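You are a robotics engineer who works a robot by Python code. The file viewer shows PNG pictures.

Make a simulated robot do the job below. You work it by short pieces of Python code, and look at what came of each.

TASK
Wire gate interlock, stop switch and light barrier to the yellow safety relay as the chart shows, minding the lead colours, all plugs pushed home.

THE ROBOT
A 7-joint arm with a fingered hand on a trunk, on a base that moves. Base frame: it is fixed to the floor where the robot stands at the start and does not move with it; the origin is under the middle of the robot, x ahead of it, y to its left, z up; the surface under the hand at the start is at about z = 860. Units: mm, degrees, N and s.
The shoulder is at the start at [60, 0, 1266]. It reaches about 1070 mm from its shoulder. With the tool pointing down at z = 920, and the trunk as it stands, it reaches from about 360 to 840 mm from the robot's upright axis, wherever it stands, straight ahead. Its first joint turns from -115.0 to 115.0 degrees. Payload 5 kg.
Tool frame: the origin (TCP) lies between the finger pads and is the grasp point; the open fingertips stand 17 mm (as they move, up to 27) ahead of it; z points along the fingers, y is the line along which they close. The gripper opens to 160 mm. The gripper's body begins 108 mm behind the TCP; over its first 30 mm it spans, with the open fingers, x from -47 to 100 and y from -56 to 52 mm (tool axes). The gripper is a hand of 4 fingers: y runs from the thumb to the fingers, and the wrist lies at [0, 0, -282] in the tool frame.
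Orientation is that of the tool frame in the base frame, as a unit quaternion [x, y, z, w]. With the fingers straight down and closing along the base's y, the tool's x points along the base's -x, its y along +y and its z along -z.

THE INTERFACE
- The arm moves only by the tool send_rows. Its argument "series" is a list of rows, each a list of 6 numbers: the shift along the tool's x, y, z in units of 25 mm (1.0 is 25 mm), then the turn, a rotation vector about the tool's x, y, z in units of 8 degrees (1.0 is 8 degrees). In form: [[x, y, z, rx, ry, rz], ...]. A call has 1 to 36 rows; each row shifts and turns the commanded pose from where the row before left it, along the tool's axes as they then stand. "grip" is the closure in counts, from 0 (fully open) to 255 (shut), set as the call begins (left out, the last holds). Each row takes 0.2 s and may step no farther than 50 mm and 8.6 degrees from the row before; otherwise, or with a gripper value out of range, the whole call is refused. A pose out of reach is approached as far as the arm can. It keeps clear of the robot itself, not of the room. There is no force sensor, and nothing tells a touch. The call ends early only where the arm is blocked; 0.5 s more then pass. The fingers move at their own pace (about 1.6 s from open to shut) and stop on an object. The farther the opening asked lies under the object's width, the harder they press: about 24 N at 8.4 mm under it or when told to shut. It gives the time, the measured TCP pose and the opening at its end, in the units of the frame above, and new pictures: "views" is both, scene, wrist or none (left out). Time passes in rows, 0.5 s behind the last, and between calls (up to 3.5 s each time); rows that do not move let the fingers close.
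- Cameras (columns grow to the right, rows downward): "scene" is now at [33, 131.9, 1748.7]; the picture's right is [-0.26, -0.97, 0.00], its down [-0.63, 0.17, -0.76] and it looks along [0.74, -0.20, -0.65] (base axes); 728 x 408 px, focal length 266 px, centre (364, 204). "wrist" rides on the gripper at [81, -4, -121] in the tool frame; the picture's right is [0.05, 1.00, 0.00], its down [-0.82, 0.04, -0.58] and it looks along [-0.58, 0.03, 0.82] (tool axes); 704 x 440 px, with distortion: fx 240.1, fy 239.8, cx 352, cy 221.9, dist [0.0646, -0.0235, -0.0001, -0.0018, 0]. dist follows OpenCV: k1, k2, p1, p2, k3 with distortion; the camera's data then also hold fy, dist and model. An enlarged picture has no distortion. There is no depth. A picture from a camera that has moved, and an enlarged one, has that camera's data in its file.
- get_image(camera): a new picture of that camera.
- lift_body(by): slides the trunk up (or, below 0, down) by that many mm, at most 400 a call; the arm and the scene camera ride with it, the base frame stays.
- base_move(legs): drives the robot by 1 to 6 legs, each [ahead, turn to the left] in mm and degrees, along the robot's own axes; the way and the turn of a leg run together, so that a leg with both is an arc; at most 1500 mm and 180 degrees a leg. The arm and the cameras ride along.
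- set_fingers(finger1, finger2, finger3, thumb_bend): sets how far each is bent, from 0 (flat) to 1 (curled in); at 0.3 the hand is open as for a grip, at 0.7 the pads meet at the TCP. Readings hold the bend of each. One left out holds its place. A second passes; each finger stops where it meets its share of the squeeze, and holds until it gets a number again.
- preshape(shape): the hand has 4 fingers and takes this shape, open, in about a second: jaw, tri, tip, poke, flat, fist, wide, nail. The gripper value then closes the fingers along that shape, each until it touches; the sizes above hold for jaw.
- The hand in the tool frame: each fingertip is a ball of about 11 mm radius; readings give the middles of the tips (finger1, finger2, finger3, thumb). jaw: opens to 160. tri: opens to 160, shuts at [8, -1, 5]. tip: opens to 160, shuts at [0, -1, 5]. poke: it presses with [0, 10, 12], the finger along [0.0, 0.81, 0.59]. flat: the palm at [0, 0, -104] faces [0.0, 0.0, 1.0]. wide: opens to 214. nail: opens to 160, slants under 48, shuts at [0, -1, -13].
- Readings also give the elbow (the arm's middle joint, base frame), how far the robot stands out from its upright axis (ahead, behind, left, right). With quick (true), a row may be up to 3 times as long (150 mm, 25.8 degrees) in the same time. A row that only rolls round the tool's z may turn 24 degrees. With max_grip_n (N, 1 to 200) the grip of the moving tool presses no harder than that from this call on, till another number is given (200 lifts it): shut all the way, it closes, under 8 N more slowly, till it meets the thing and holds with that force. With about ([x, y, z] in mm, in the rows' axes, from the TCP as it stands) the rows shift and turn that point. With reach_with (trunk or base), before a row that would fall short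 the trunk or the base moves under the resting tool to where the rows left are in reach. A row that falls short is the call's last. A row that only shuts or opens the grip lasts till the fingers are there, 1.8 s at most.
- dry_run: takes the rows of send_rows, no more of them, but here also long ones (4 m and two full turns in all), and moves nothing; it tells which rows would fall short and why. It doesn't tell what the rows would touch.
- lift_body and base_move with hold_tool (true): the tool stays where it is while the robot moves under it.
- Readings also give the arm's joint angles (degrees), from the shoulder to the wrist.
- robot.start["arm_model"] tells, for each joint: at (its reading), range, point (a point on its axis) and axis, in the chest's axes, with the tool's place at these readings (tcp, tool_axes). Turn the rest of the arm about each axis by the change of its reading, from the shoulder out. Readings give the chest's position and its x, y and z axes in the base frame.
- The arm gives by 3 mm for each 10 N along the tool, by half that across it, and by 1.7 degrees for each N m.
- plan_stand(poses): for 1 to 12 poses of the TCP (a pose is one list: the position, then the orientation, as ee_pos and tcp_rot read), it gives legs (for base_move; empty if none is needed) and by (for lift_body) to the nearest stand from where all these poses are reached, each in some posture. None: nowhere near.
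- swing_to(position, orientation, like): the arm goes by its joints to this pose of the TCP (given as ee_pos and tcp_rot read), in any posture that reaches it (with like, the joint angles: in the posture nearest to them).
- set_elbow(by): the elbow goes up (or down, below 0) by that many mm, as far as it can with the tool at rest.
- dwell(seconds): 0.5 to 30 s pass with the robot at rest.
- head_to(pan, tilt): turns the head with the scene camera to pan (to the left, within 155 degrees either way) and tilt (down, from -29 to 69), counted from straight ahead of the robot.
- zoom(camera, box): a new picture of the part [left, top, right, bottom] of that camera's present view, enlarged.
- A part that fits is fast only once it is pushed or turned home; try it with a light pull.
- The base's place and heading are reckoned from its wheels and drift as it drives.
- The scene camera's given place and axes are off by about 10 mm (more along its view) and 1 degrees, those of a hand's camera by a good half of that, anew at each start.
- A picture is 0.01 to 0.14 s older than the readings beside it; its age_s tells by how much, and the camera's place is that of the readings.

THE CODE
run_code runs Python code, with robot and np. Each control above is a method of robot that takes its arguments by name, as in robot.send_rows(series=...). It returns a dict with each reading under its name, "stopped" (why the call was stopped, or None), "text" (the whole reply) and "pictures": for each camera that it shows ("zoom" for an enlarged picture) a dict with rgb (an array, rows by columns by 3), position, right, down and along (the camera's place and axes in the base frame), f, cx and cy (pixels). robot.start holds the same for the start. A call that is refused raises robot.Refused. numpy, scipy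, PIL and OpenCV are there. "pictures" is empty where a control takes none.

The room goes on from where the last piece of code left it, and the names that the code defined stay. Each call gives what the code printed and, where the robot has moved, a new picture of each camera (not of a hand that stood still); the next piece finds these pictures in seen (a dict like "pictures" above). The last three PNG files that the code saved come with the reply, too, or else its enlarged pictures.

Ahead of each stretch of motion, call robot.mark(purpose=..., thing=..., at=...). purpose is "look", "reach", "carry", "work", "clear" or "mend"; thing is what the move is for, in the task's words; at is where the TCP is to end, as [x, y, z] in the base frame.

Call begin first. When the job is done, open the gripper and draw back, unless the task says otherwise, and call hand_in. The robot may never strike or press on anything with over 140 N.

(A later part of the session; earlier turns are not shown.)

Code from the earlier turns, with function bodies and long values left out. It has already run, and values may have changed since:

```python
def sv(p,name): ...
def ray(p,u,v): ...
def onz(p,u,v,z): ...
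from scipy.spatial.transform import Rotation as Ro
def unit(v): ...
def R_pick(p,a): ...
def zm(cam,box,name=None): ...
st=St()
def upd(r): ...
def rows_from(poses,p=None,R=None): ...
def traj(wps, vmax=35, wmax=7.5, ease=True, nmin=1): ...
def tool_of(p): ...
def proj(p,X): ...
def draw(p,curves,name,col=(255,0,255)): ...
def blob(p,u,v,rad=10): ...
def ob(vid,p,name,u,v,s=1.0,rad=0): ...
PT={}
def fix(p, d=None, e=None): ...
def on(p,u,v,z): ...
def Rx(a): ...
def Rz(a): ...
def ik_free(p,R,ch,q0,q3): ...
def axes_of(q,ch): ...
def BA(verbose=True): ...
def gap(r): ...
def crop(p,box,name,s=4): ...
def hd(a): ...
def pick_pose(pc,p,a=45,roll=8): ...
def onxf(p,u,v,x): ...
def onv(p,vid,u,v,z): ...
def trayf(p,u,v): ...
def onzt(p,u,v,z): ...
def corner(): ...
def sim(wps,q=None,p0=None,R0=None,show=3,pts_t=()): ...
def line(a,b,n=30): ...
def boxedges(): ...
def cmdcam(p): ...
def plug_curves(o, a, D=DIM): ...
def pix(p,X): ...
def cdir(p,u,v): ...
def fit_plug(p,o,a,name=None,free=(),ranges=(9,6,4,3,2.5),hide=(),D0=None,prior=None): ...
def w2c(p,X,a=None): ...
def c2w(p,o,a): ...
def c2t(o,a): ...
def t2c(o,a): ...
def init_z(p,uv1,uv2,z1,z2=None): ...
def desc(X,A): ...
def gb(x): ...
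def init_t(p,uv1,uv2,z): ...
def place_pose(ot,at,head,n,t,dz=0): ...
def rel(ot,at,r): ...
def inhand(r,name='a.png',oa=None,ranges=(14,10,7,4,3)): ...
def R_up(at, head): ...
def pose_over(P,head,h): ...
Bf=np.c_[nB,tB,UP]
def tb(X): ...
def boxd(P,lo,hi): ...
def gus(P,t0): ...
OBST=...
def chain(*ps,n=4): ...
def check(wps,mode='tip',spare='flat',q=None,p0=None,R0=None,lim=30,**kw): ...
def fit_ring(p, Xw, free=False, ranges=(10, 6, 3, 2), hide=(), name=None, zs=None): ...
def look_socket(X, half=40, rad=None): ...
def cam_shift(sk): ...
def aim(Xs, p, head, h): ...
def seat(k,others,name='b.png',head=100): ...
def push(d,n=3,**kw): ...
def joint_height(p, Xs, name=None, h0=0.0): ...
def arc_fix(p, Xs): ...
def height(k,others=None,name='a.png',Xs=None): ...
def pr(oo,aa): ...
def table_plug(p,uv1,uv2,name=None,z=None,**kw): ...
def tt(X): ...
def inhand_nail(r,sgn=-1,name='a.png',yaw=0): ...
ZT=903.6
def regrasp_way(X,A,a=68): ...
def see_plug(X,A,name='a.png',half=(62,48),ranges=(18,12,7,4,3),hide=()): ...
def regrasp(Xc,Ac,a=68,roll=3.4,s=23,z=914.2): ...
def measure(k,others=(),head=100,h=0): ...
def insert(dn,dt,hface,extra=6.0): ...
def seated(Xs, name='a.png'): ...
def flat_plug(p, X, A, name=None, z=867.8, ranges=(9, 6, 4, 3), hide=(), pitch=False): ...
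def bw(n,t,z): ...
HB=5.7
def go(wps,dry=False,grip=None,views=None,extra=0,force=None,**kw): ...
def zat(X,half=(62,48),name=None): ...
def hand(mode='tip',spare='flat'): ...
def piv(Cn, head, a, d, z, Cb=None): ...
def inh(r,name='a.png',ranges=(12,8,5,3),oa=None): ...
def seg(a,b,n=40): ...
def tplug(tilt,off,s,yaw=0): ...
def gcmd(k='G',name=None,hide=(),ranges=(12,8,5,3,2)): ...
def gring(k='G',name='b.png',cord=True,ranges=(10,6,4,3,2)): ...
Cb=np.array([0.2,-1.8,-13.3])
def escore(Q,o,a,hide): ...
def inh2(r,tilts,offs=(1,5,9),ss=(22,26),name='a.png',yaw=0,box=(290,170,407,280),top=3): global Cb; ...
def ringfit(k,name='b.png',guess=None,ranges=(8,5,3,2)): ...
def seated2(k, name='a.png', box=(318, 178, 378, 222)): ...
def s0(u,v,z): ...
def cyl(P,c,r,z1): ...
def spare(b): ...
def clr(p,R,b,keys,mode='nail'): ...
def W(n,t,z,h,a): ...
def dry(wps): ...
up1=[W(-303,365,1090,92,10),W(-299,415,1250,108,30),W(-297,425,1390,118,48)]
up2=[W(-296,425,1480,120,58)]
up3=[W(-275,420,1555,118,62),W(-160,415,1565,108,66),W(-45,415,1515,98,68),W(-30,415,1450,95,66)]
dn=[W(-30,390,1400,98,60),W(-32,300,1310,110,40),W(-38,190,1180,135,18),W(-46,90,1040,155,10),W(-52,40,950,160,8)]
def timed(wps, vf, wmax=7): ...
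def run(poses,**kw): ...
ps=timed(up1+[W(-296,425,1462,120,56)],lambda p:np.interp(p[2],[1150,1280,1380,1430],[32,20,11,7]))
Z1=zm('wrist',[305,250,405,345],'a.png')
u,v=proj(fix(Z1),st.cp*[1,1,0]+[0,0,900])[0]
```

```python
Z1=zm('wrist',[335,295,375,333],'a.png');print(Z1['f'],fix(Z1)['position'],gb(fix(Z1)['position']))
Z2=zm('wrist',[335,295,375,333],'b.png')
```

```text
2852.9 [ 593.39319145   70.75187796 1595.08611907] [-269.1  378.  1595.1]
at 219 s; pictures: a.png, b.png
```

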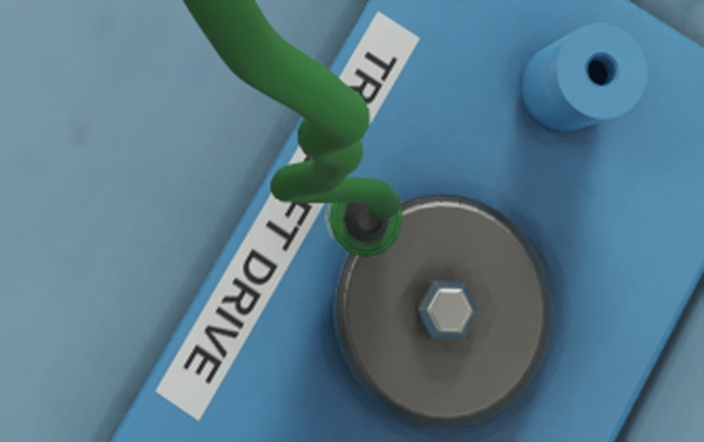

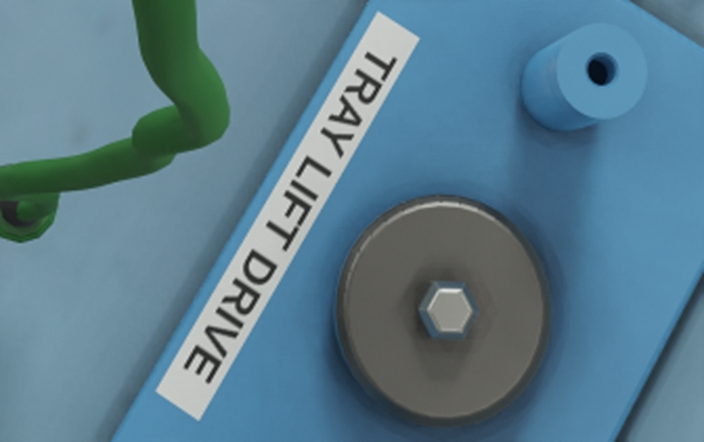

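```python
ps=[]
for i in range(1,15):
    f=i/14;ps.append(W(-296+f*262,425-5*f,min(1462+26*i,1516)-(max(0,i-9))*11,120-22*f,56+8*f))
sp,sR=st.cp,st.cR
st.cp,st.cR=ps[-1]
dn=[W(-34,418,1400,98,62),W(-34,385,1355,100,55),W(-35,300,1265,112,38),W(-40,190,1140,135,18),W(-47,95,1025,155,10),W(-54,45,950,160,10)]
ps+=timed(dn,lambda p:np.interp(p[2],[950,990,1300,1380],[12,32,32,20]))
st.cp,st.cR=sp,sR
print(len(ps),robot.dry_run(series=rows_from(ps)[:36])['text'])
robot.mark(purpose='carry',thing='green lead, its far plug laid left of the gate interlock',at=[float(x) for x in ps[-1][0]])
r=run(ps)
S_=robot.get_image(camera='scene')['pictures']['scene']
u,v=proj(S_,bw(-20,220,870))[0]
zm('scene',[u-80,v-45,u+80,v+45],'b.png')
inh2(r,(84,92),offs=(9,12),ss=(19,),yaw=0)
```

```text
38 every row is in reach
fingertips at the last pose, as now bent (base frame): [[840.0, -126.0, 974.0], [849.0, -214.0, 985.0], [897.0, -142.0, 964.0], [841.0, -245.0, 987.0]]
38 rows t 232.2 pos [ 842.5 -237.3  950.2] err [2.  1.9 0.2] q [-24.3  38.4 -14.9 112.4   7.9  48.1 -95. ] gap 31.4
19.2 pinch s -18.5 off [  0.3  -0.3 -11.7] tilt 88.4 yaw -0.0
18.5 pinch s -18.5 off [  1.2  -0.5 -11.2] tilt 84.1 yaw -0.7
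18.5 pinch s -18.5 off [  1.1  -0.5 -11.2] tilt 84.1 yaw -0.7
face [17.83 -2.76 -0.43] pinch s -18.5 off [  0.3  -0.3 -11.8] tilt 88.4 yaw -0.0 rms 0.7
at 234 s; pictures: scene, wrist, b.png, a.png
```

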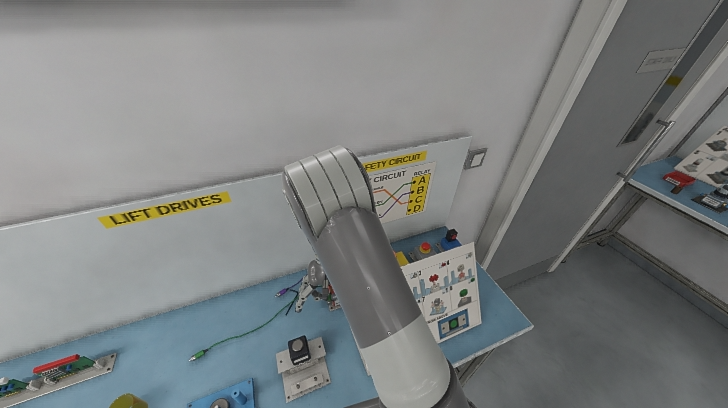

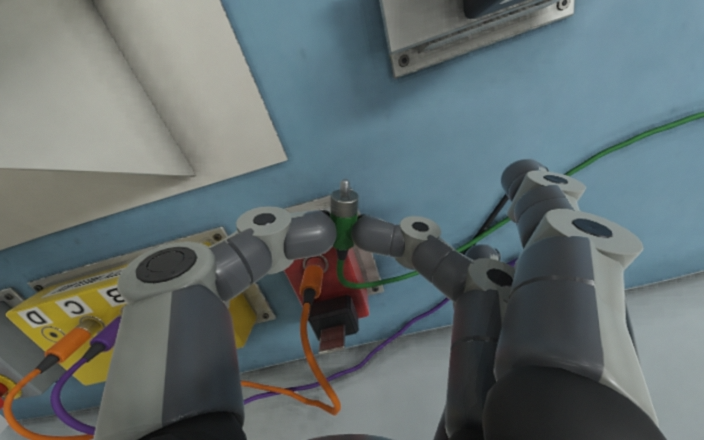

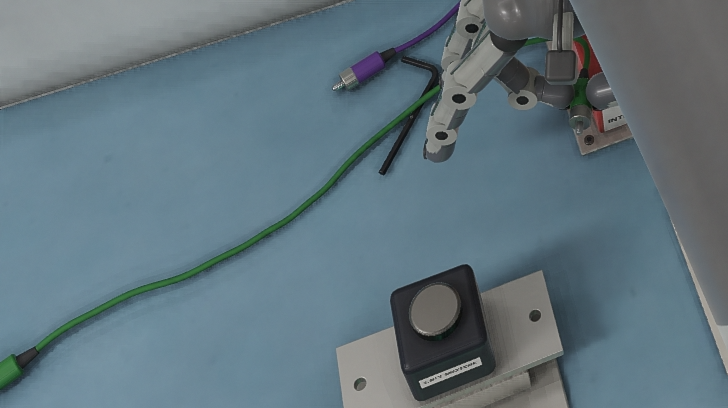

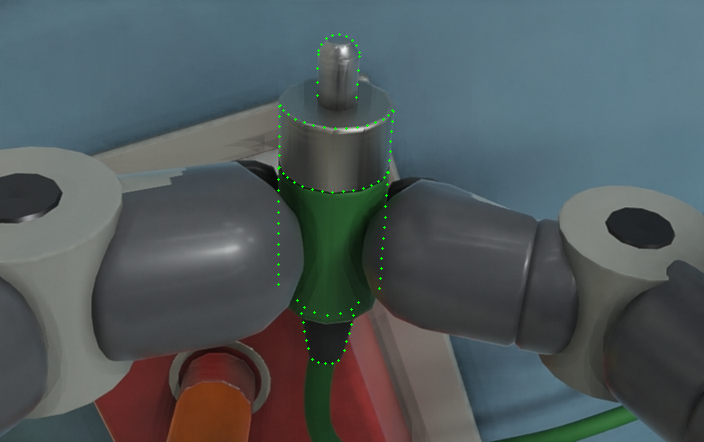

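```python
H1=165;Ce=bw(-34.3,25.5,ZT)
wps=[piv(Ce,H1,10,19.5,928,Cb),piv(Ce,H1,10,20,912,Cb),piv(Ce,H1,10,18.6,906.4,Cb),piv(Ce,H1,10,16.2,902.5,Cb)]
check(wps,'held','both',lim=25)
robot.mark(purpose='work',thing='green plug, stood up in the pinch against the gate box edge',at=[float(x) for x in wps[-1][0]])
ps=timed(wps,lambda p:np.interp(p[2],[895,915,930],[3.5,6,12]))
r=run(ps)
inh2(r,(30,40,52),offs=(5,9),ss=(20,24),yaw=0)
```

```text
4 rows; ik err 0.0 q end [-21.  46. -12. 110.  10.  41. -99.] min|q6| 41.0 {'table': (8, 3, [-30.0, 94.0, 5.0]), 'gate': (6, 3, [0.0, -20.0, -14.0])}
10 rows t 237.1 pos [ 843.7 -251.4  891.1] err [-0.4 -1.   1.1] q [-21.4  45.6 -12.4 110.9  10.5  41.1 -99.1] gap 31.5
22.2 pinch s -25.7 off [ 5.8 -0.9 -3.4] tilt 30.2 yaw -1.2
22.2 pinch s -25.7 off [ 5.8 -0.9 -3.4] tilt 30.2 yaw -1.2
22.2 pinch s -25.7 off [ 5.8 -0.9 -3.4] tilt 30.2 yaw -1.2
face [ 6.88 -4.05 13.13] pinch s -25.7 off [ 5.8 -0.9 -3.4] tilt 30.2 yaw -1.2 rms 0.36
at 237 s; pictures: scene, wrist, a.png
```

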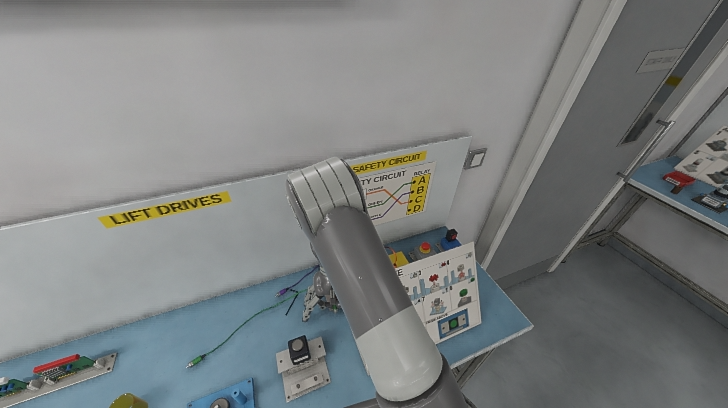

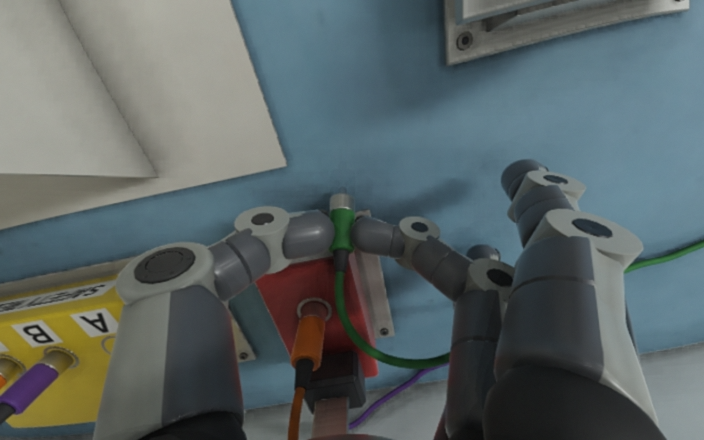

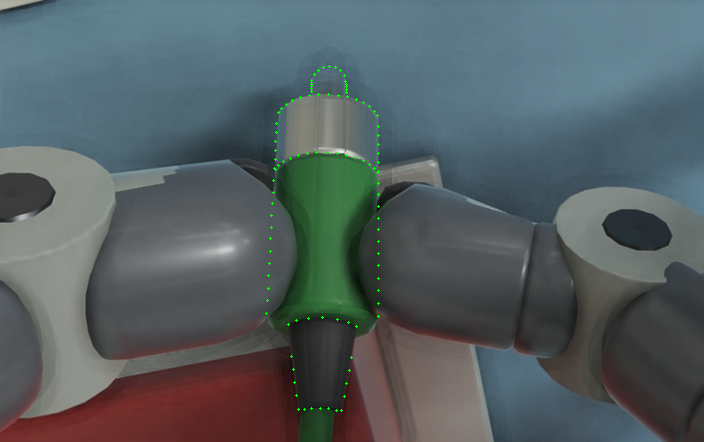

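```python
Cb0=Cb.copy()
r=push(-4.0*hd(H1+HB)+[0,0,-0.8],2)
inh2(r,(14,20,26),offs=(1,4,7),ss=(22,26),yaw=-1)
```

```text
t 238.0 None pos [ 844.3 -251.6  889.4] err [-3.7 -0.5  0.2] tips [-0.2, 11.3, -12.2] [-0.3, -20.2, -12.7] 31.5 [0.26, 0.74, 0.27, 0.58]
21.8 pinch s -26.9 off [ 5.7 -0.9 -2.8] tilt 26.0 yaw -2.1
21.8 pinch s -26.9 off [ 5.8 -1.  -2.8] tilt 26.0 yaw -2.1
21.8 pinch s -26.9 off [ 5.7 -0.9 -2.8] tilt 25.9 yaw -2.1
face [ 5.82 -4.49 14.49] pinch s -26.9 off [ 5.7 -0.9 -2.8] tilt 25.9 yaw -2.1 rms 0.42
at 238 s; pictures: scene, wrist, a.png
```

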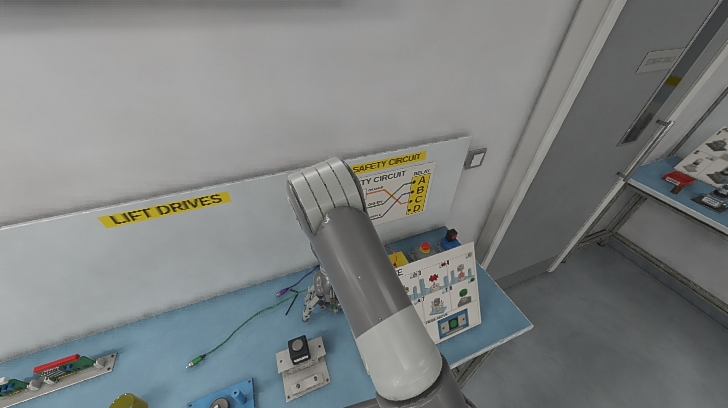

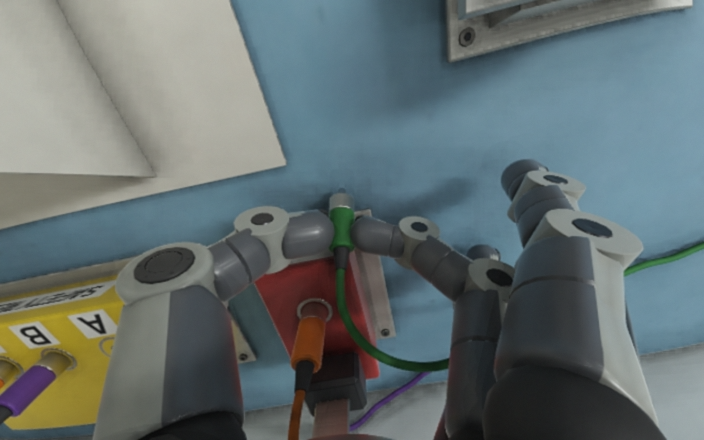

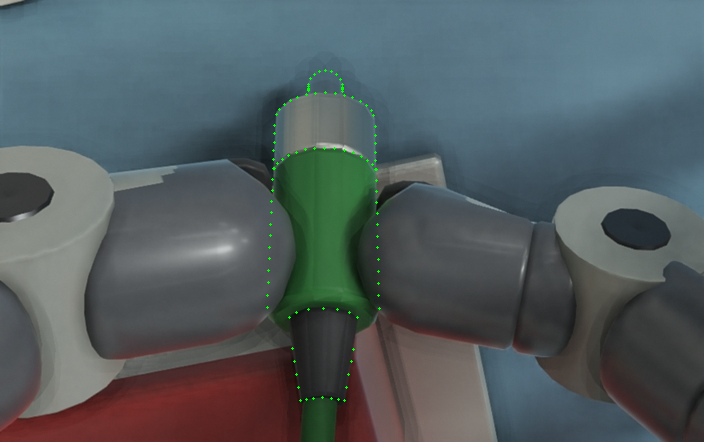

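```python
r=push([0,0,-2.4],2,grip=255,max_grip_n=3)
inh2(r,(12,18,24),offs=(1,4,7),ss=(24,28),yaw=-1)
```

```text
t 239.0 None pos [ 845.3 -251.9  885.5] err [-2.7 -0.8 -1.3] tips [-0.3, 12.8, -11.6] [-0.3, -20.2, -12.7] 33.0 [0.22, 0.74, 0.22, 0.58]
23.0 pinch s -27.8 off [ 5.9 -0.3 -2.2] tilt 20.7 yaw -2.3
23.0 pinch s -27.9 off [ 5.9 -0.3 -2.3] tilt 20.8 yaw -2.3
23.0 pinch s -27.8 off [ 5.9 -0.3 -2.2] tilt 20.8 yaw -2.3
face [ 3.65 -4.48 16.17] pinch s -27.9 off [ 5.9 -0.3 -2.3] tilt 20.8 yaw -2.3 rms 0.46
at 239 s; pictures: scene, wrist, a.png
```

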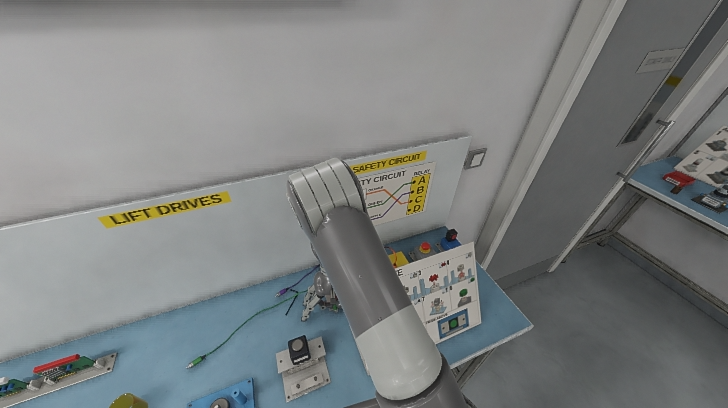

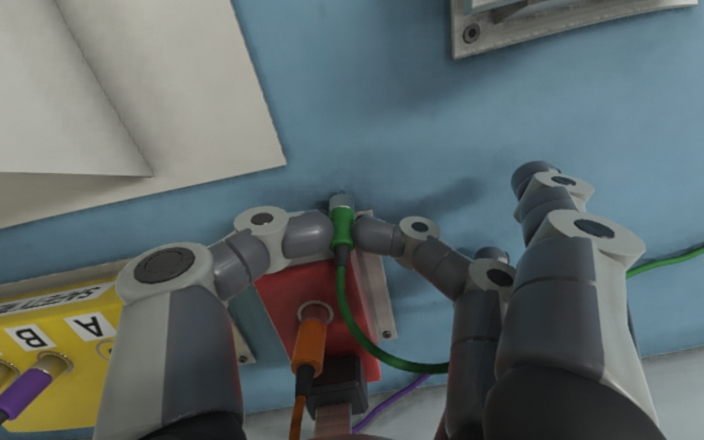

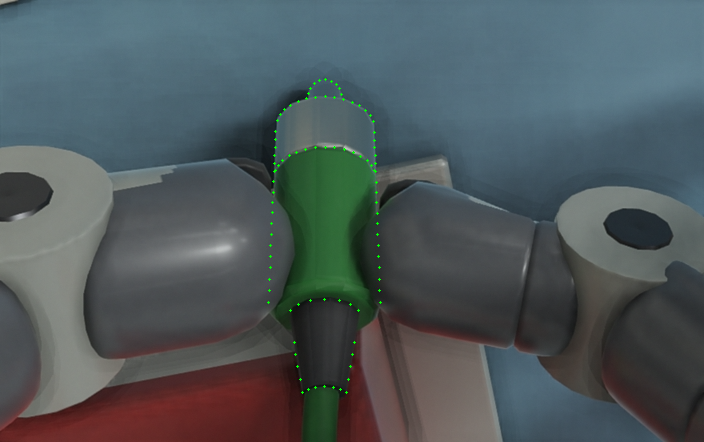

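```python
Q=zm('wrist',[215,190,400,335]);q_=fix(Q);tp,Rt=tool_of(Q)
Wp=robot.get_image(camera='wrist')['pictures']['wrist'];u,v=proj(fix(Wp),PT['G'])[0]
p=zm('wrist',[u-56,v-36,u+56,v+36]);sv(p,'b.png');print(u,v)
cs=[seg(bw(-34.3,30.7,ZT),bw(73,30.7,ZT)),seg(bw(-34.3,30.7,ZT),bw(-34.3,-30.7,ZT)),seg(bw(-34.3,-30.7,ZT),bw(73,-30.7,ZT)),seg(bw(-34.3,30.7,ZT),bw(-34.3,30.7,864),12),seg(bw(-34.3,30.7,864),bw(-34.3,-30.7,864))]
th=np.linspace(0,2*np.pi,40);cs.append(PT['G']+11.15*np.c_[np.cos(th),np.sin(th),0*th])
draw(Q,[proj(q_,c) for c in cs],'a.png',(255,255,0))
for nm,t in dict(f=r['fingertips'][1],t=r['fingertips'][3],face=st.ot,rear=st.ot-33*st.at,rel=st.ot-45*st.at,dip=[0,-44,-18]).items(): print(nm,gb(tp+Rt@np.array(t)))
```

```text
314.525899161942 319.11413828901345
f [-46.8  44.8 896.2]
t [-55.4  12.9 897.3]
face [-59.7  30.4 869.5]
rear [-43.2  27.3 897.9]
rel [-37.2  26.1 908.2]
dip [-61.1 -10.2 902.6]
at 239 s; pictures: b.png, a.png
```

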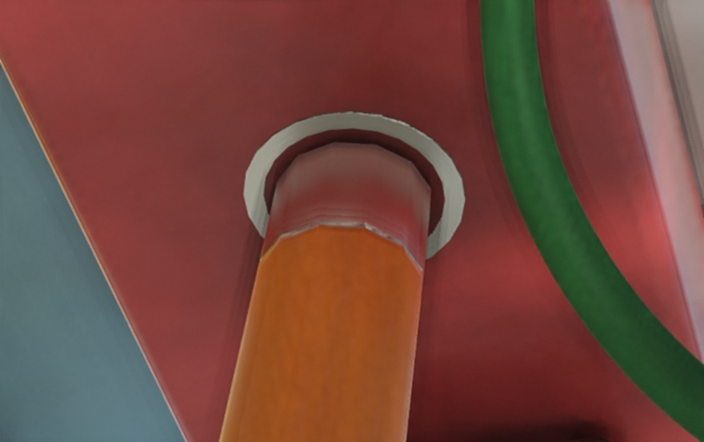

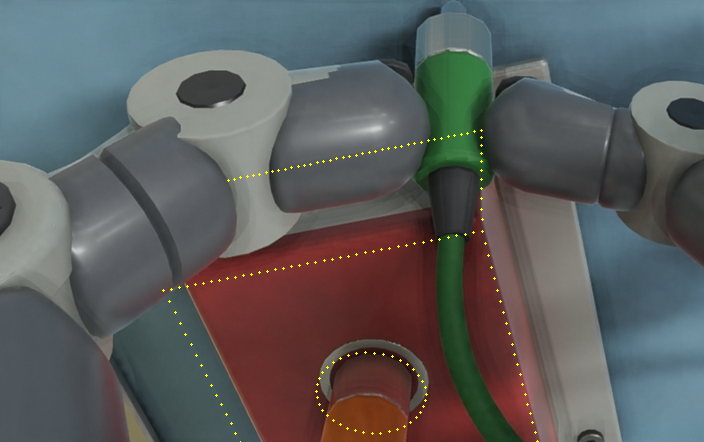

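```python
def tx(p,u,v,ax,val):
    o_,d_=c2t(np.zeros(3),cdir(p,u,v));return o_+d_*(val-o_[ax])/d_[ax]
for h in (13,15,17,19,21):
    c=tx(Q,210,88,0,h);e1=tx(Q,128,100,0,h);e2=tx(Q,292,85,0,h);f=tx(Q,235,257,0,-h)
    print(h,'near centre',c.round(1),'dia',np.linalg.norm(e1-e2).round(1),'far rim',f.round(1),np.linalg.norm((f-c)[1:]).round(1))
print(r['text'])
```

```text
13 near centre [ 13.  -42.5 -19.8] dia 24.7 far rim [-13.  -38.9 -31.6] 12.3
15 near centre [ 15.  -41.4 -22.7] dia 24.0 far rim [-15.  -39.6 -29.7] 7.3
17 near centre [ 17.  -40.2 -25.5] dia 23.3 far rim [-17.  -40.4 -27.9] 2.4
19 near centre [ 19.  -39.  -28.4] dia 22.6 far rim [-19.  -41.2 -26.1] 3.2
21 near centre [ 21.  -37.8 -31.3] dia 21.8 far rim [-21.  -42.  -24.3] 8.1
time_s: 239.0
ee_pos: [845.3, -251.9, 885.5]
tcp_rot: [0.085, 0.993, 0.006, -0.084]
gripper_width: 7.7
shape: nail
bend: [0.22, 0.74, 0.22, 0.58]
fingertips: [[30.3, 101.0, 2.0], [-0.3, 12.8, -11.6], [-29.8, 100.6, 2.1], [-0.3, -20.2, -12.7]]
joint angles: [-21.0, 46.4, -12.2, 110.3, 10.6, 40.9, -99.2]
elbow: [690.7, -245.1, 1502.6]
joints allow a turn about the tool's z of: [330.0, -120.0]
trunk travel left (down, up): [-873.0, 117.0]
robot x, y, heading: [339.5, -338.4, -1.7]
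stands out: [611.0, 302.0, 345.0, 345.0]
chest position: [338.8, -336.6, 1264.3]
chest axes: [[0.9996, -0.0289, 0.0009], [0.0289, 0.9996, 0.0], [-0.0009, 0.0, 1.0]]
head pan, tilt: [-14.9, 40.4]
at 239 s; pictures: none, as the robot has not moved
```

```python
tp,Rt=tool_of(p);hide=[(347,y,92) for y in (232,280,330,380)]
X0=on(p,354,193,ZT)
Xg=fit_ring(p,X0,name='b.png',hide=hide,ranges=(8,5,3,2));d=st.cp+st.cR@Rt.T@(Xg-tp)-PT['G'];print('G by command',(d@Bf).round(1))
tp2=st.cp-d
nrm=np.array([-st.at[2],0,st.at[0]])
for nm,t in dict(Cb=Cb,rim=st.ot-32.3*st.at+7.87*nrm,rel39=st.ot-39*st.at+4.1*nrm,rel35=st.ot-35*st.at+4.8*nrm,tip=st.ot+9.5*st.at).items(): print(nm,gb(tp2+st.cR@np.array(t)))
```

```text
G by command [ 3.6  0.5 -0.3]
Cb [-50.   27.6 899. ]
rim [-35.8  24.5 895.5]
rel39 [-35.5  24.8 903.2]
rel35 [-37.   25.  899.4]
tip [-63.4  30.2 863.7]
at 239 s; pictures: b.png
```

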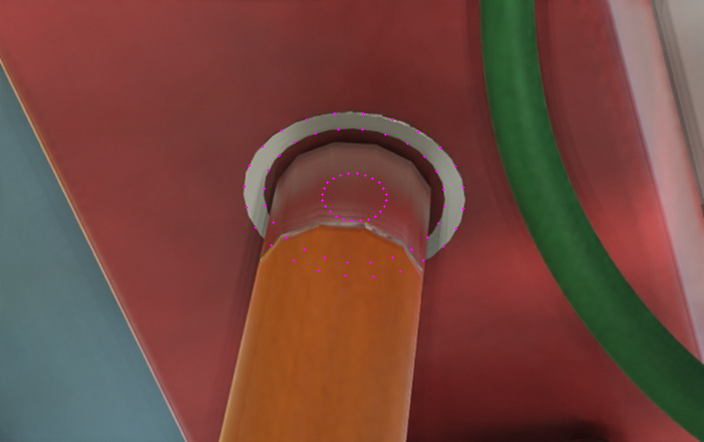

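```python
r=push(-0.7*hd(H1+HB)+[0,0,-1.0],1,grip=234,max_grip_n=20)
r=robot.send_rows(series=[[0.]*6],grip=255,max_grip_n=20);upd(r);print(r['time_s'],st.p,(st.p-st.cp).round(1),r['fingertips'],gap(r))
inh2(r,(12,20,28),offs=(1,4,7),ss=(22,27),yaw=-1)
```

```text
t 239.7 None pos [ 851.2 -252.3  886.7] err [ 2.5 -1.1  0.9] tips [-0.6, 14.9, -12.4] [0.2, -23.0, -12.6] 37.9 [0.22, 0.73, 0.22, 0.56]
241.1 [ 850.4 -251.1  887. ] [1.7 0.1 1.2] [[30.4, 123.8, -14.4], [0.1, 7.9, -10.8], [-30.3, 123.7, -14.4], [0.2, -13.4, -13.4]] 21.5
21.1 pinch s -812.8 off [ 1060.   -749.3 -2292.2] tilt -79.9 yaw -62.6
9.1 pinch s -21.3 off [ 14.2  -1.9 -28.1] tilt 62.5 yaw -12.1
8.7 pinch s -15.3 off [ 19.9  -1.4 -50.8] tilt 68.3 yaw -8.8
face [-5908.     114.7   9633.09] pinch s -198.8 off [ 5878.2  -313.7 -9657. ] tilt -111.6 yaw -80.7 rms 0.69
at 242 s; pictures: scene, wrist, a.png
```

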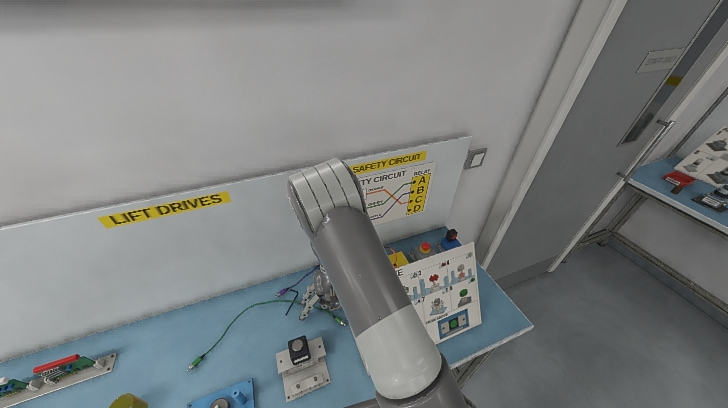

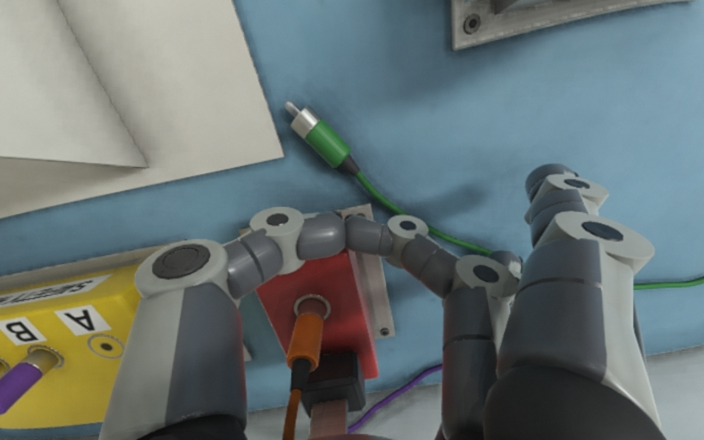

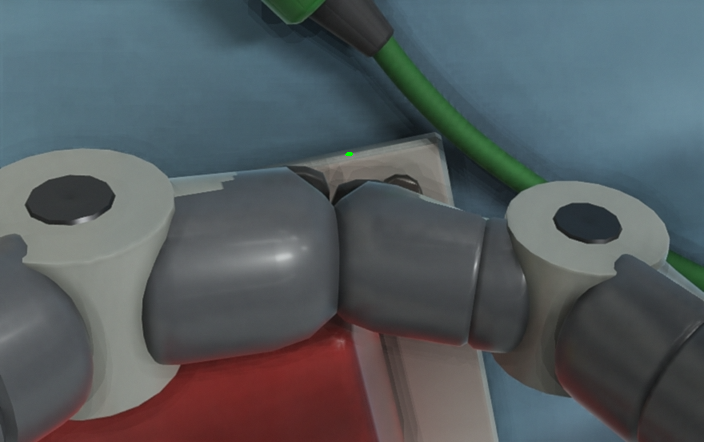

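```python
Z1=zm('wrist',[255,85,405,200],'b.png')
W_=seen['wrist']
def onw(p,u,v,z):
    o_,d_=ray(fix(p),u,v);return o_+d_*(z-o_[2])/d_[2]
a_=onw(W_,291,107,867.8);b_=onw(W_,356,173,867.8);A0=unit(a_-b_);X0=a_-6.8*A0
XG,AG=flat_plug(Z1,X0,A0,'a.png',ranges=(14,9,6,4,3))
for nm,(u,v,z) in dict(cardplate=(285,157,863),cardplate2=(235,0,863),cardplate3=(0,218,863),motorbase=(453,49,864),motorbase2=(660,8,864),gateplate=(371,205,864),cord1=(400,217,863),cord2=(450,238,863),cord3=(490,252,863),cord4=(640,286,863)).items(): print(nm,gb(onw(W_,u,v,z)))
S_=seen['scene'];u,v=proj(S_,bw(-20,220,870))[0]
Zs=zm('scene',[u-95,v-50,u+85,v+50],'c.png')
```

```text
numpy/_core/fromnumeric.py:3860: RuntimeWarning: Mean of empty slice.
  return _methods._mean(a, axis=axis, dtype=dtype,
numpy/_core/_methods.py:144: RuntimeWarning: invalid value encountered in scalar divide
  ret = ret.dtype.type(ret / rcount)
face [ 790.2 -270.5  867.8] head -141.4 up 0.0 rms nan face [-107.1   18.9  867.8] pinch [-88.7  30.8 867.8]
cardplate [-87.5   1.8 863. ]
cardplate2 [-161.6    2.7  863. ]
cardplate3 [ -87.1 -193.3  863. ]
motorbase [-121.1  104.7  864. ]
motorbase2 [-118.1  207.5  864. ]
gateplate [-45.5  48.5 864. ]
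cord1 [-32.   66.8 863. ]
cord2 [ -7.9 100.1 863. ]
cord3 [ 10.1 128.1 863. ]
cord4 [ 66.  242.1 863. ]
at 247 s; pictures: b.png, a.png, c.png
```

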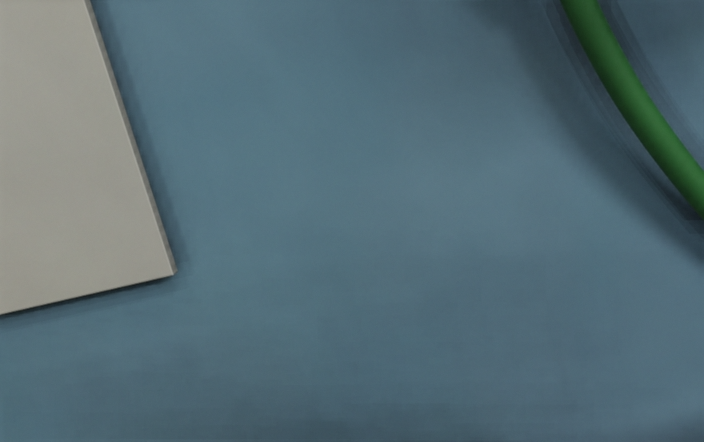

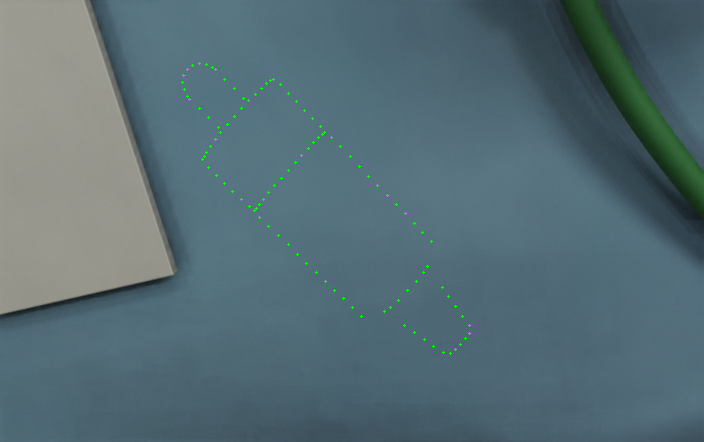

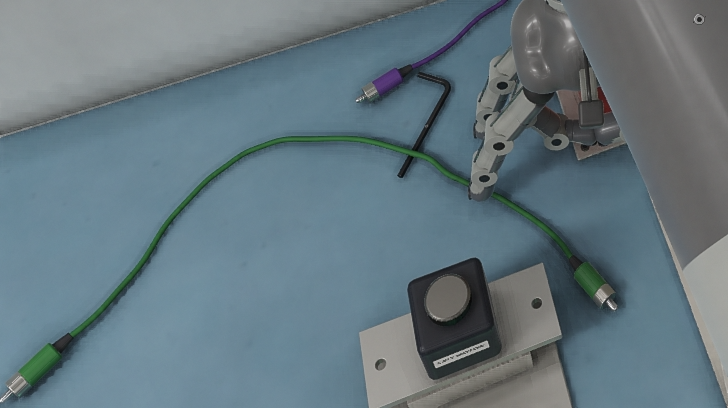

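```python
S_=robot.get_image(camera='scene')['pictures']['scene'];u,v=proj(S_,bw(-40,230,870))[0]
Zs=zm('scene',[u-100,v-52,u+90,v+55],'a.png')
W_=robot.get_image(camera='wrist')['pictures']['wrist'];sv(W_,'b.png')
```

```text
at 251 s; pictures: a.png, b.png
```

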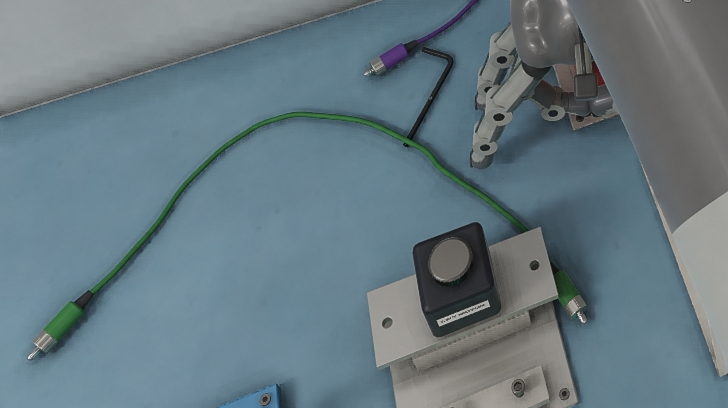

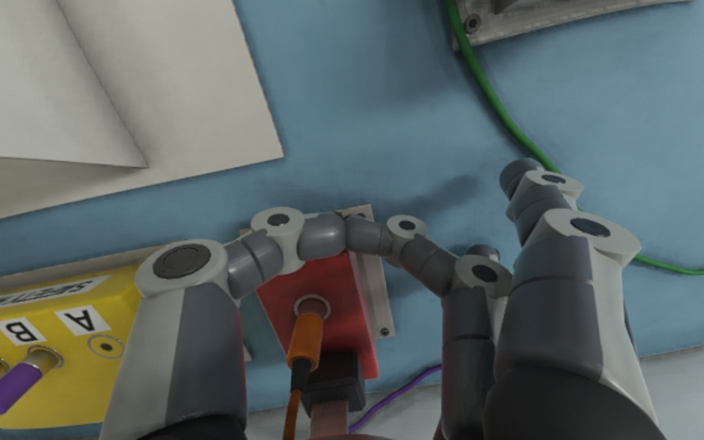

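```python
Zs2=zm('scene',[u-100,v-52,u+90,v+55],'a.png')
print(np.abs(Zs2['rgb'].astype(int)-Zs['rgb']).max(2).__gt__(45).sum())
for nm,(u_,v_,z) in dict(P2pin=(32,356,868),P2rel=(92,293,868),P1pin=(583,319,868),P1body=(563,281,868),keyend=(407,145,863),keycorner=(449,57,863),ppin=(367,73,868),bluecorner=(278,383,870),mplateBR=(541,228,896)).items(): print(nm,gb(onz(Zs2,u_,v_,z)))
```

```text
0
P2pin [-60.6 498.1 868. ]
P2rel [-28.5 457.4 868. ]
P1pin [-196.3   97.3  868. ]
P1body [-163.2  104.1  868. ]
keyend [  2.9 202.  863. ]
keycorner [ 76.6 149.2 863. ]
ppin [ 85.9 224.6 868. ]
bluecorner [-152.2  323.6  870. ]
mplateBR [-128.5  110.   896. ]
at 251 s; pictures: a.png
```

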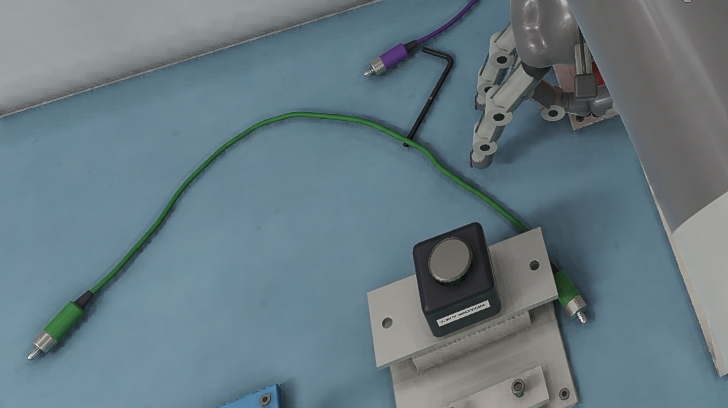

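```python
pgh=bw(-50,468,915);Rg=R_pick(hd(128+HB),0)
wps=[(st.cp+10*hd(H1+HB)+[0,0,30],st.cR),W(-50,130,975,155,4),W(-45,340,975,138,0),(pgh,Rg)]
check(wps,'nail','both',lim=35)
robot.mark(purpose='mend',thing='free plug of the green lead',at=[float(pgh[0]),float(pgh[1]),860.3])
r=go(wps,grip=214,force=200)
Z1=zat(bw(-52,470,868),(80,55),'b.png')
a_=bw(-68,490,867.8);b_=bw(-36,450,867.8);A0=unit(a_-b_);X0=a_-6.8*A0
XG,AG=flat_plug(Z1,X0,A0,'a.png',ranges=(30,20,14,9,6,4,3))
```

```text
17 rows; ik err 0.0 q end [-69.  60. -25.  76.  13.  58. -24.] min|q6| 43.0 {'table': (20, 0, [-30.0, 94.0, 5.0]), 'gate': (13, 0, [0.0, -26.0, -14.0])}
t 254.9 pos [803.9 182.8 916.8] err [1.5 0.7 1.8] rot err [ 0.14  0.32 -0.37] q [-69.1  60.3 -25.3  75.9  13.5  58.8 -24.6] 
 bend [0.02, 0.69, 0.01, 0.54] tips [[30.1, 124.4, -15.5], [-0.3, 22.8, -12.2], [-30.3, 123.7, -14.4], [-0.1, -25.9, -14.3]] gap 48.7 elbow [548.2, -19.7, 1426.0]
face [784.7 199.5 867.8] head 135.8 up 0.0 rms 0.64 face [-65.9 487.1 867.8] pinch [-51.8 470.3 867.8]
at 255 s; pictures: scene, wrist, b.png, a.png
```

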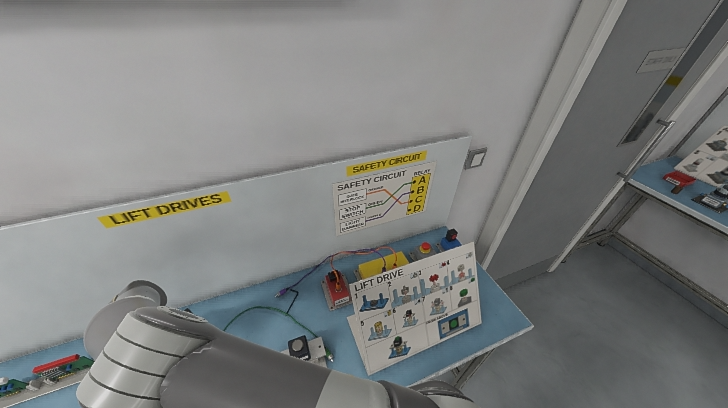

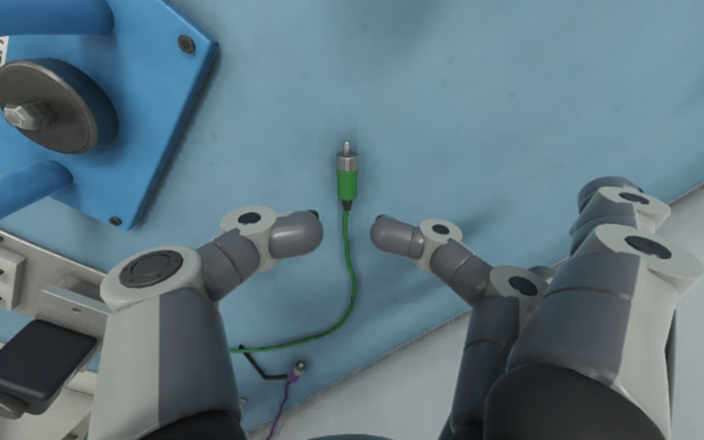

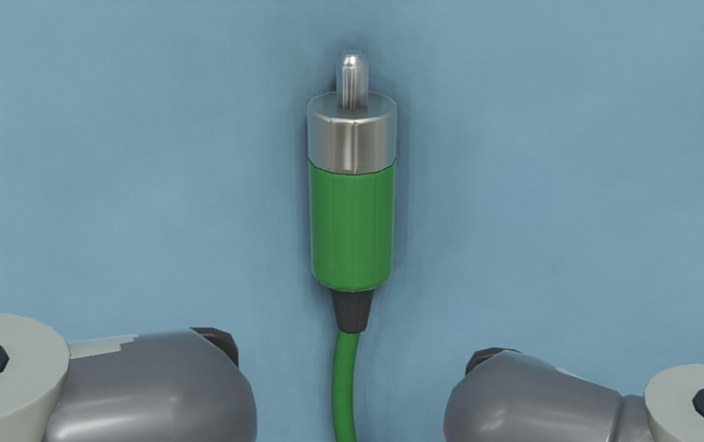

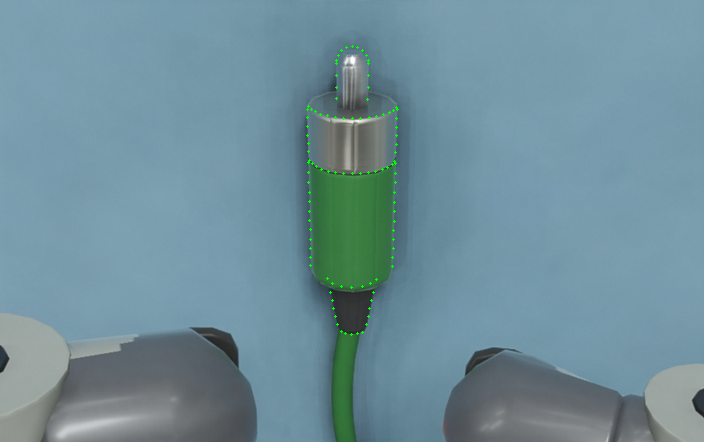

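```python
tp,Rt=tool_of(Z1);off=tp-st.cp;print(off.round(1));off[2]=0
Rn=R_pick(AG,0)@Rx(-2.5);c=XG-19.5*AG-off;pg=c-Rn@np.array([0,-1.5,-7]);pg[2]=860.2
r=go([(pg+[0,0,16],Rn),(pg,Rn)],vmax=13,wmax=5)
Z3=zat(XG-18*AG,(70,50));X3,A3=flat_plug(Z3,XG,AG,None,ranges=(14,9,6,4,3));o,a=w2c(Z3,X3,A3);ot,at=c2t(o,a);print(rel(ot,at,r))
r=robot.send_rows(series=[[0.]*6],grip=255,max_grip_n=5);upd(r);print(r['time_s'],r['fingertips'],gap(r))
if gap(r)>37:
    r=robot.send_rows(series=[[0.]*6]*2);upd(r);print(r['time_s'],r['fingertips'],gap(r))
if 27<gap(r)<38:
    robot.mark(purpose='carry',thing='green plug, to relay socket A',at=[float(x) for x in st.cp+[0,0,48]])
    r=push([0,0,48],6)
    inh2(r,(86,92),offs=(7,10),ss=(20,),yaw=0)
```

```text
[0.9 1.4 0.8]
t 256.7 pos [801.6 185.7 861.3] err [ 2.6 -0.2  1.1] rot err [-0.01  0.03 -0.15] q [-68.3  64.4 -22.4  76.8  17.2  49.2 -24.4] 
 bend [0.02, 0.69, 0.01, 0.54] tips [[30.1, 124.4, -15.5], [-0.3, 22.8, -12.2], [-30.3, 123.7, -14.4], [-0.1, -25.9, -14.3]] gap 48.7 elbow [558.6, -11.0, 1398.7]
face [785.2 200.3 867.8] head 135.8 up 0.0 rms 0.55 face [-65.3 487.8 867.8] pinch [-51.2 471.  867.8]
pinch s -20.2 off [ 0.   0.5 -5.9] tilt 89.9 yaw -0.2
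258.0 [[29.6, 116.0, -8.3], [0.2, 14.2, -11.6], [-29.3, 114.8, -6.4], [-0.7, -19.1, -13.8]] 33.4
t 259.7 None pos [801.  183.7 909.6] err [ 2.  -2.2  1.4] tips [0.2, 14.2, -11.6] [-0.7, -19.1, -13.8] 33.4 [0.23, 0.73, 0.23, 0.58]
24.6 pinch s -18.4 off [ 0.2 -0.3 -8.1] tilt 88.5 yaw -0.1
24.5 pinch s -18.4 off [ 0.2 -0.3 -8. ] tilt 88.5 yaw -0.1
24.5 pinch s -18.4 off [ 0.2 -0.3 -8.1] tilt 88.5 yaw -0.1
face [17.89 -2.21 -4.08] pinch s -18.4 off [ 0.2 -0.3 -8.1] tilt 88.5 yaw -0.1 rms 0.67
at 260 s; pictures: scene, wrist, a.png
```

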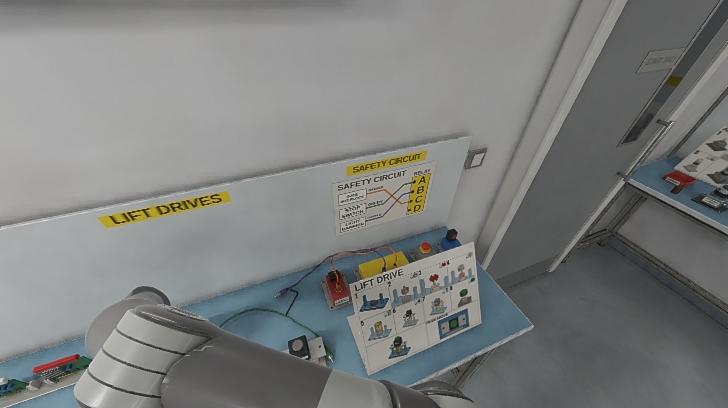

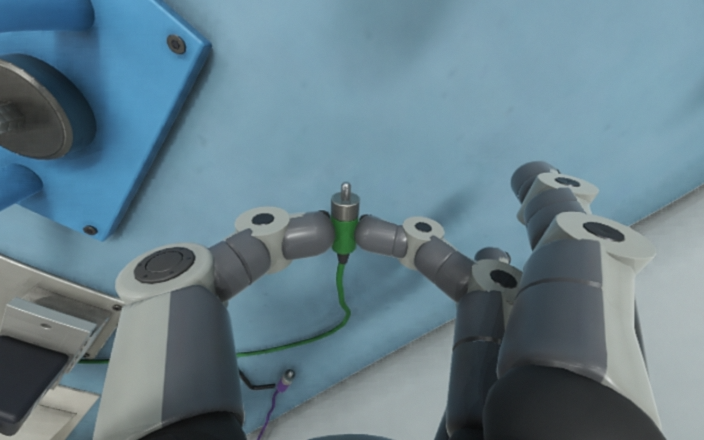

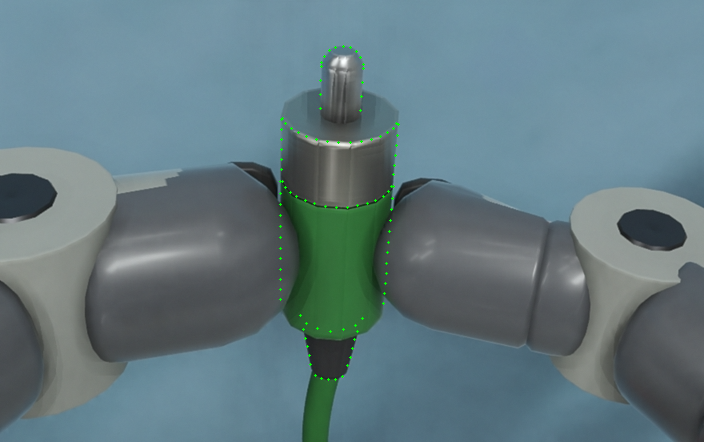

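```python
for P_ in (Z1,Z3):
    o,a=w2c(P_,X3,A3);o,a,D,rms=fit_plug(P_,o,a,None,ranges=(6,4,3));print(desc(*c2w(P_,o,a)),rms,tool_of(P_)[0].round(1))
    o,a,D,rms=fit_plug(P_,o,a,None,ranges=(4,3),free=('sp','sc','sb','sr','r1','r2'));print(desc(*c2w(P_,o,a)),{k:round(v,2) for k,v in D.items()},rms)
```

```text
face [787.6 196.5 858.1] head 135.8 up -4.3 0.7650232479711896 [803.4 183.4 915.8]
face [786.9 197.2 859.2] head 135.9 up 0.3 {'rp': 2.73, 'sp': np.float64(5.84), 'rc': 7.85, 'sc': np.float64(-10.21), 'rb': 7.87, 'sb': np.float64(-35.35), 'r1': np.float64(5.13), 'r2': np.float64(3.16), 'sr': np.float64(-47.69)} 0.39035239869894167
face [786.  199.6 866.2] head 135.7 up -0.5 0.8589533867647452 [801.1 188.1 860.6]
face [785.2 200.3 867.6] head 135.7 up 1.3 {'rp': 2.73, 'sp': np.float64(6.38), 'rc': 7.85, 'sc': np.float64(-9.88), 'rb': 7.87, 'sb': np.float64(-2195159026.51), 'r1': np.float64(-22.39), 'r2': np.float64(3.26), 'sr': np.float64(-46.38)} 0.4560161024815072
at 260 s; pictures: none, as the robot has not moved
```

```python
OBST['plugs']=lambda P:np.minimum.reduce([cyl(P,(0,t_),8,950) for t_ in (0,-178,-222)])
up=[W(-30,340,1040,122,8),W(-30,160,1160,110,28),W(-52,78,1290,102,46),W(-60,70,1440,100,58)]
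check(up,'held','both',lim=45)
ps=timed(up,lambda p:np.interp(p[2],[1230,1320,1405,1440],[34,10,10,18]))
print(len(ps),robot.dry_run(series=rows_from(ps)[:36])['text'])
robot.mark(purpose='mend',thing='green lead, its far plug drawn out of the lane',at=[float(x) for x in ps[-1][0]])
r=run(ps,grip=255,max_grip_n=7)
```

```text
23 rows; ik err 0.0 q end [-10.  13. -24.  91.   0. 141. -83.] min|q6| 53.0 {}
31 every row is in reach
fingertips at the last pose, as now bent (base frame): [[925.0, -172.0, 1465.0], [850.0, -222.0, 1447.0], [934.0, -203.0, 1414.0], [819.0, -233.0, 1448.0]]
31 rows t 266.4 pos [ 833.6 -215.1 1440.8] err [ 1.6 -0.2  0.8] q [ -7.8  12.5 -21.7  90.6   0.5 140.2 -82.7] gap 32.1
at 267 s; pictures: scene, wrist
```

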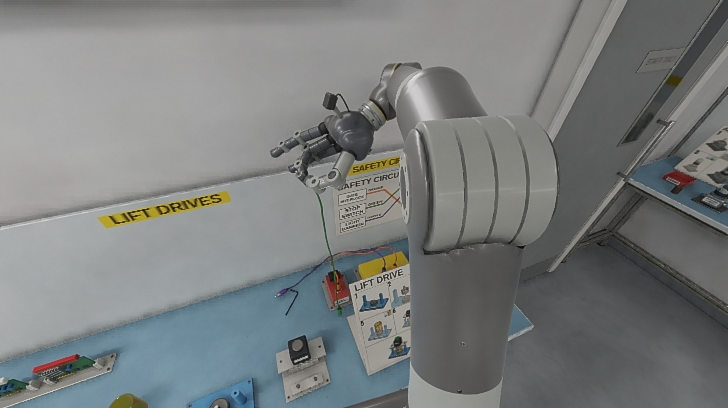

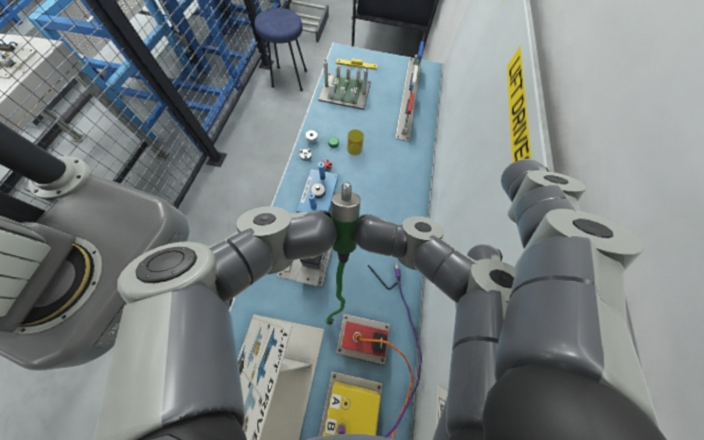

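```python
ps=[]
for i in range(1,15):
    f=i/14;ps.append(W(-60+f*30,70+350*f,1440+30*np.sin(np.pi*f),100-2*f,58+4*f))
sp,sR=st.cp,st.cR
st.cp,st.cR=ps[-1]
H1=152;Ce=bw(-34.3,28.5,ZT)
dn=[W(-30,420,1400,98,62),W(-30,388,1355,100,55),W(-32,300,1265,112,38),W(-38,190,1140,132,22),W(-48,95,1025,148,14),piv(Ce,H1,14,21,950,Cb)]
ps+=timed(dn,lambda p:np.interp(p[2],[940,980,1300,1380],[12,32,32,18]))
st.cp,st.cR=sp,sR
print(len(ps),robot.dry_run(series=rows_from(ps)[:36])['text'])
robot.mark(purpose='carry',thing='green lead, its far plug laid left of the gate interlock',at=[float(x) for x in ps[-1][0]])
r=run(ps)
inh2(r,(84,92),offs=(9,12),ss=(19,),yaw=0)
for a_,d_,z_ in ((30,18,908),(30,12.7,899.5),(26,12.7,899.5)):
    p_,R_=piv(Ce,H1,a_,d_,z_,Cb);print(a_,d_,z_,end=': ');check([(p_,R_)],'held','both',p0=p_+[0,0,.1],R0=R_,lim=25)
```

```text
38 every row is in reach
fingertips at the last pose, as now bent (base frame): [[852.0, -132.0, 962.0], [851.0, -219.0, 970.0], [906.0, -154.0, 948.0], [838.0, -249.0, 971.0]]
38 rows t 278.5 pos [ 841.6 -242.5  938.6] err [ 1.4 -0.5  0.9] q [-23.8  41.8 -17.2 109.8  12.6  52.9 -95. ] gap 33.1
20.1 pinch s -17.7 off [ 0.2 -0.3 -8.8] tilt 88.8 yaw -0.3
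18.8 pinch s -17.9 off [ 0.7 -0.1 -7.5] tilt 84.8 yaw 0.4
11.3 pinch s -20.4 off [ 0.6 -0.3 -7.8] tilt 85.3 yaw -0.2
face [17.63 -2.09 -3.5 ] pinch s -17.7 off [ 0.2 -0.3 -8.8] tilt 88.8 yaw -0.3 rms 0.55
30 18 908: 1 rows; ik err 0.0 q end [ -16.   55.  -13.   95.    6.   73. -103.] min|q6| 73.0 {'table': (6, 0, [-30.0, 94.0, 5.0]), 'gate': (10, 0, [0.0, -20.0, -14.0]), 'plugs': (24, 0, [0.0, -17.0, -135.0])}
30 12.7 899.5: 1 rows; ik err 0.0 q end [ -15.   57.  -13.   93.    6.   73. -103.] min|q6| 73.0 {'table': (-3, 0, [-30.0, 94.0, 5.0]), 'gate': (5, 0, [0.0, -20.0, -14.0]), 'gatekey': (15, 0, [-22.0, 25.0, -128.0]), 'plugs': (15, 0, [0.0, -17.0, -135.0])}
26 12.7 899.5: 1 rows; ik err 0.0 q end [ -17.   54.  -14.   97.    9.   67. -102.] min|q6| 67.0 {'table': (-2, 0, [-30.0, 94.0, 5.0]), 'gate': (5, 0, [0.0, -20.0, -14.0]), 'gatekey': (22, 0, [-22.0, 25.0, -128.0]), 'plugs': (19, 0, [0.0, -17.0, -135.0])}
at 278 s; pictures: scene, wrist, a.png
```

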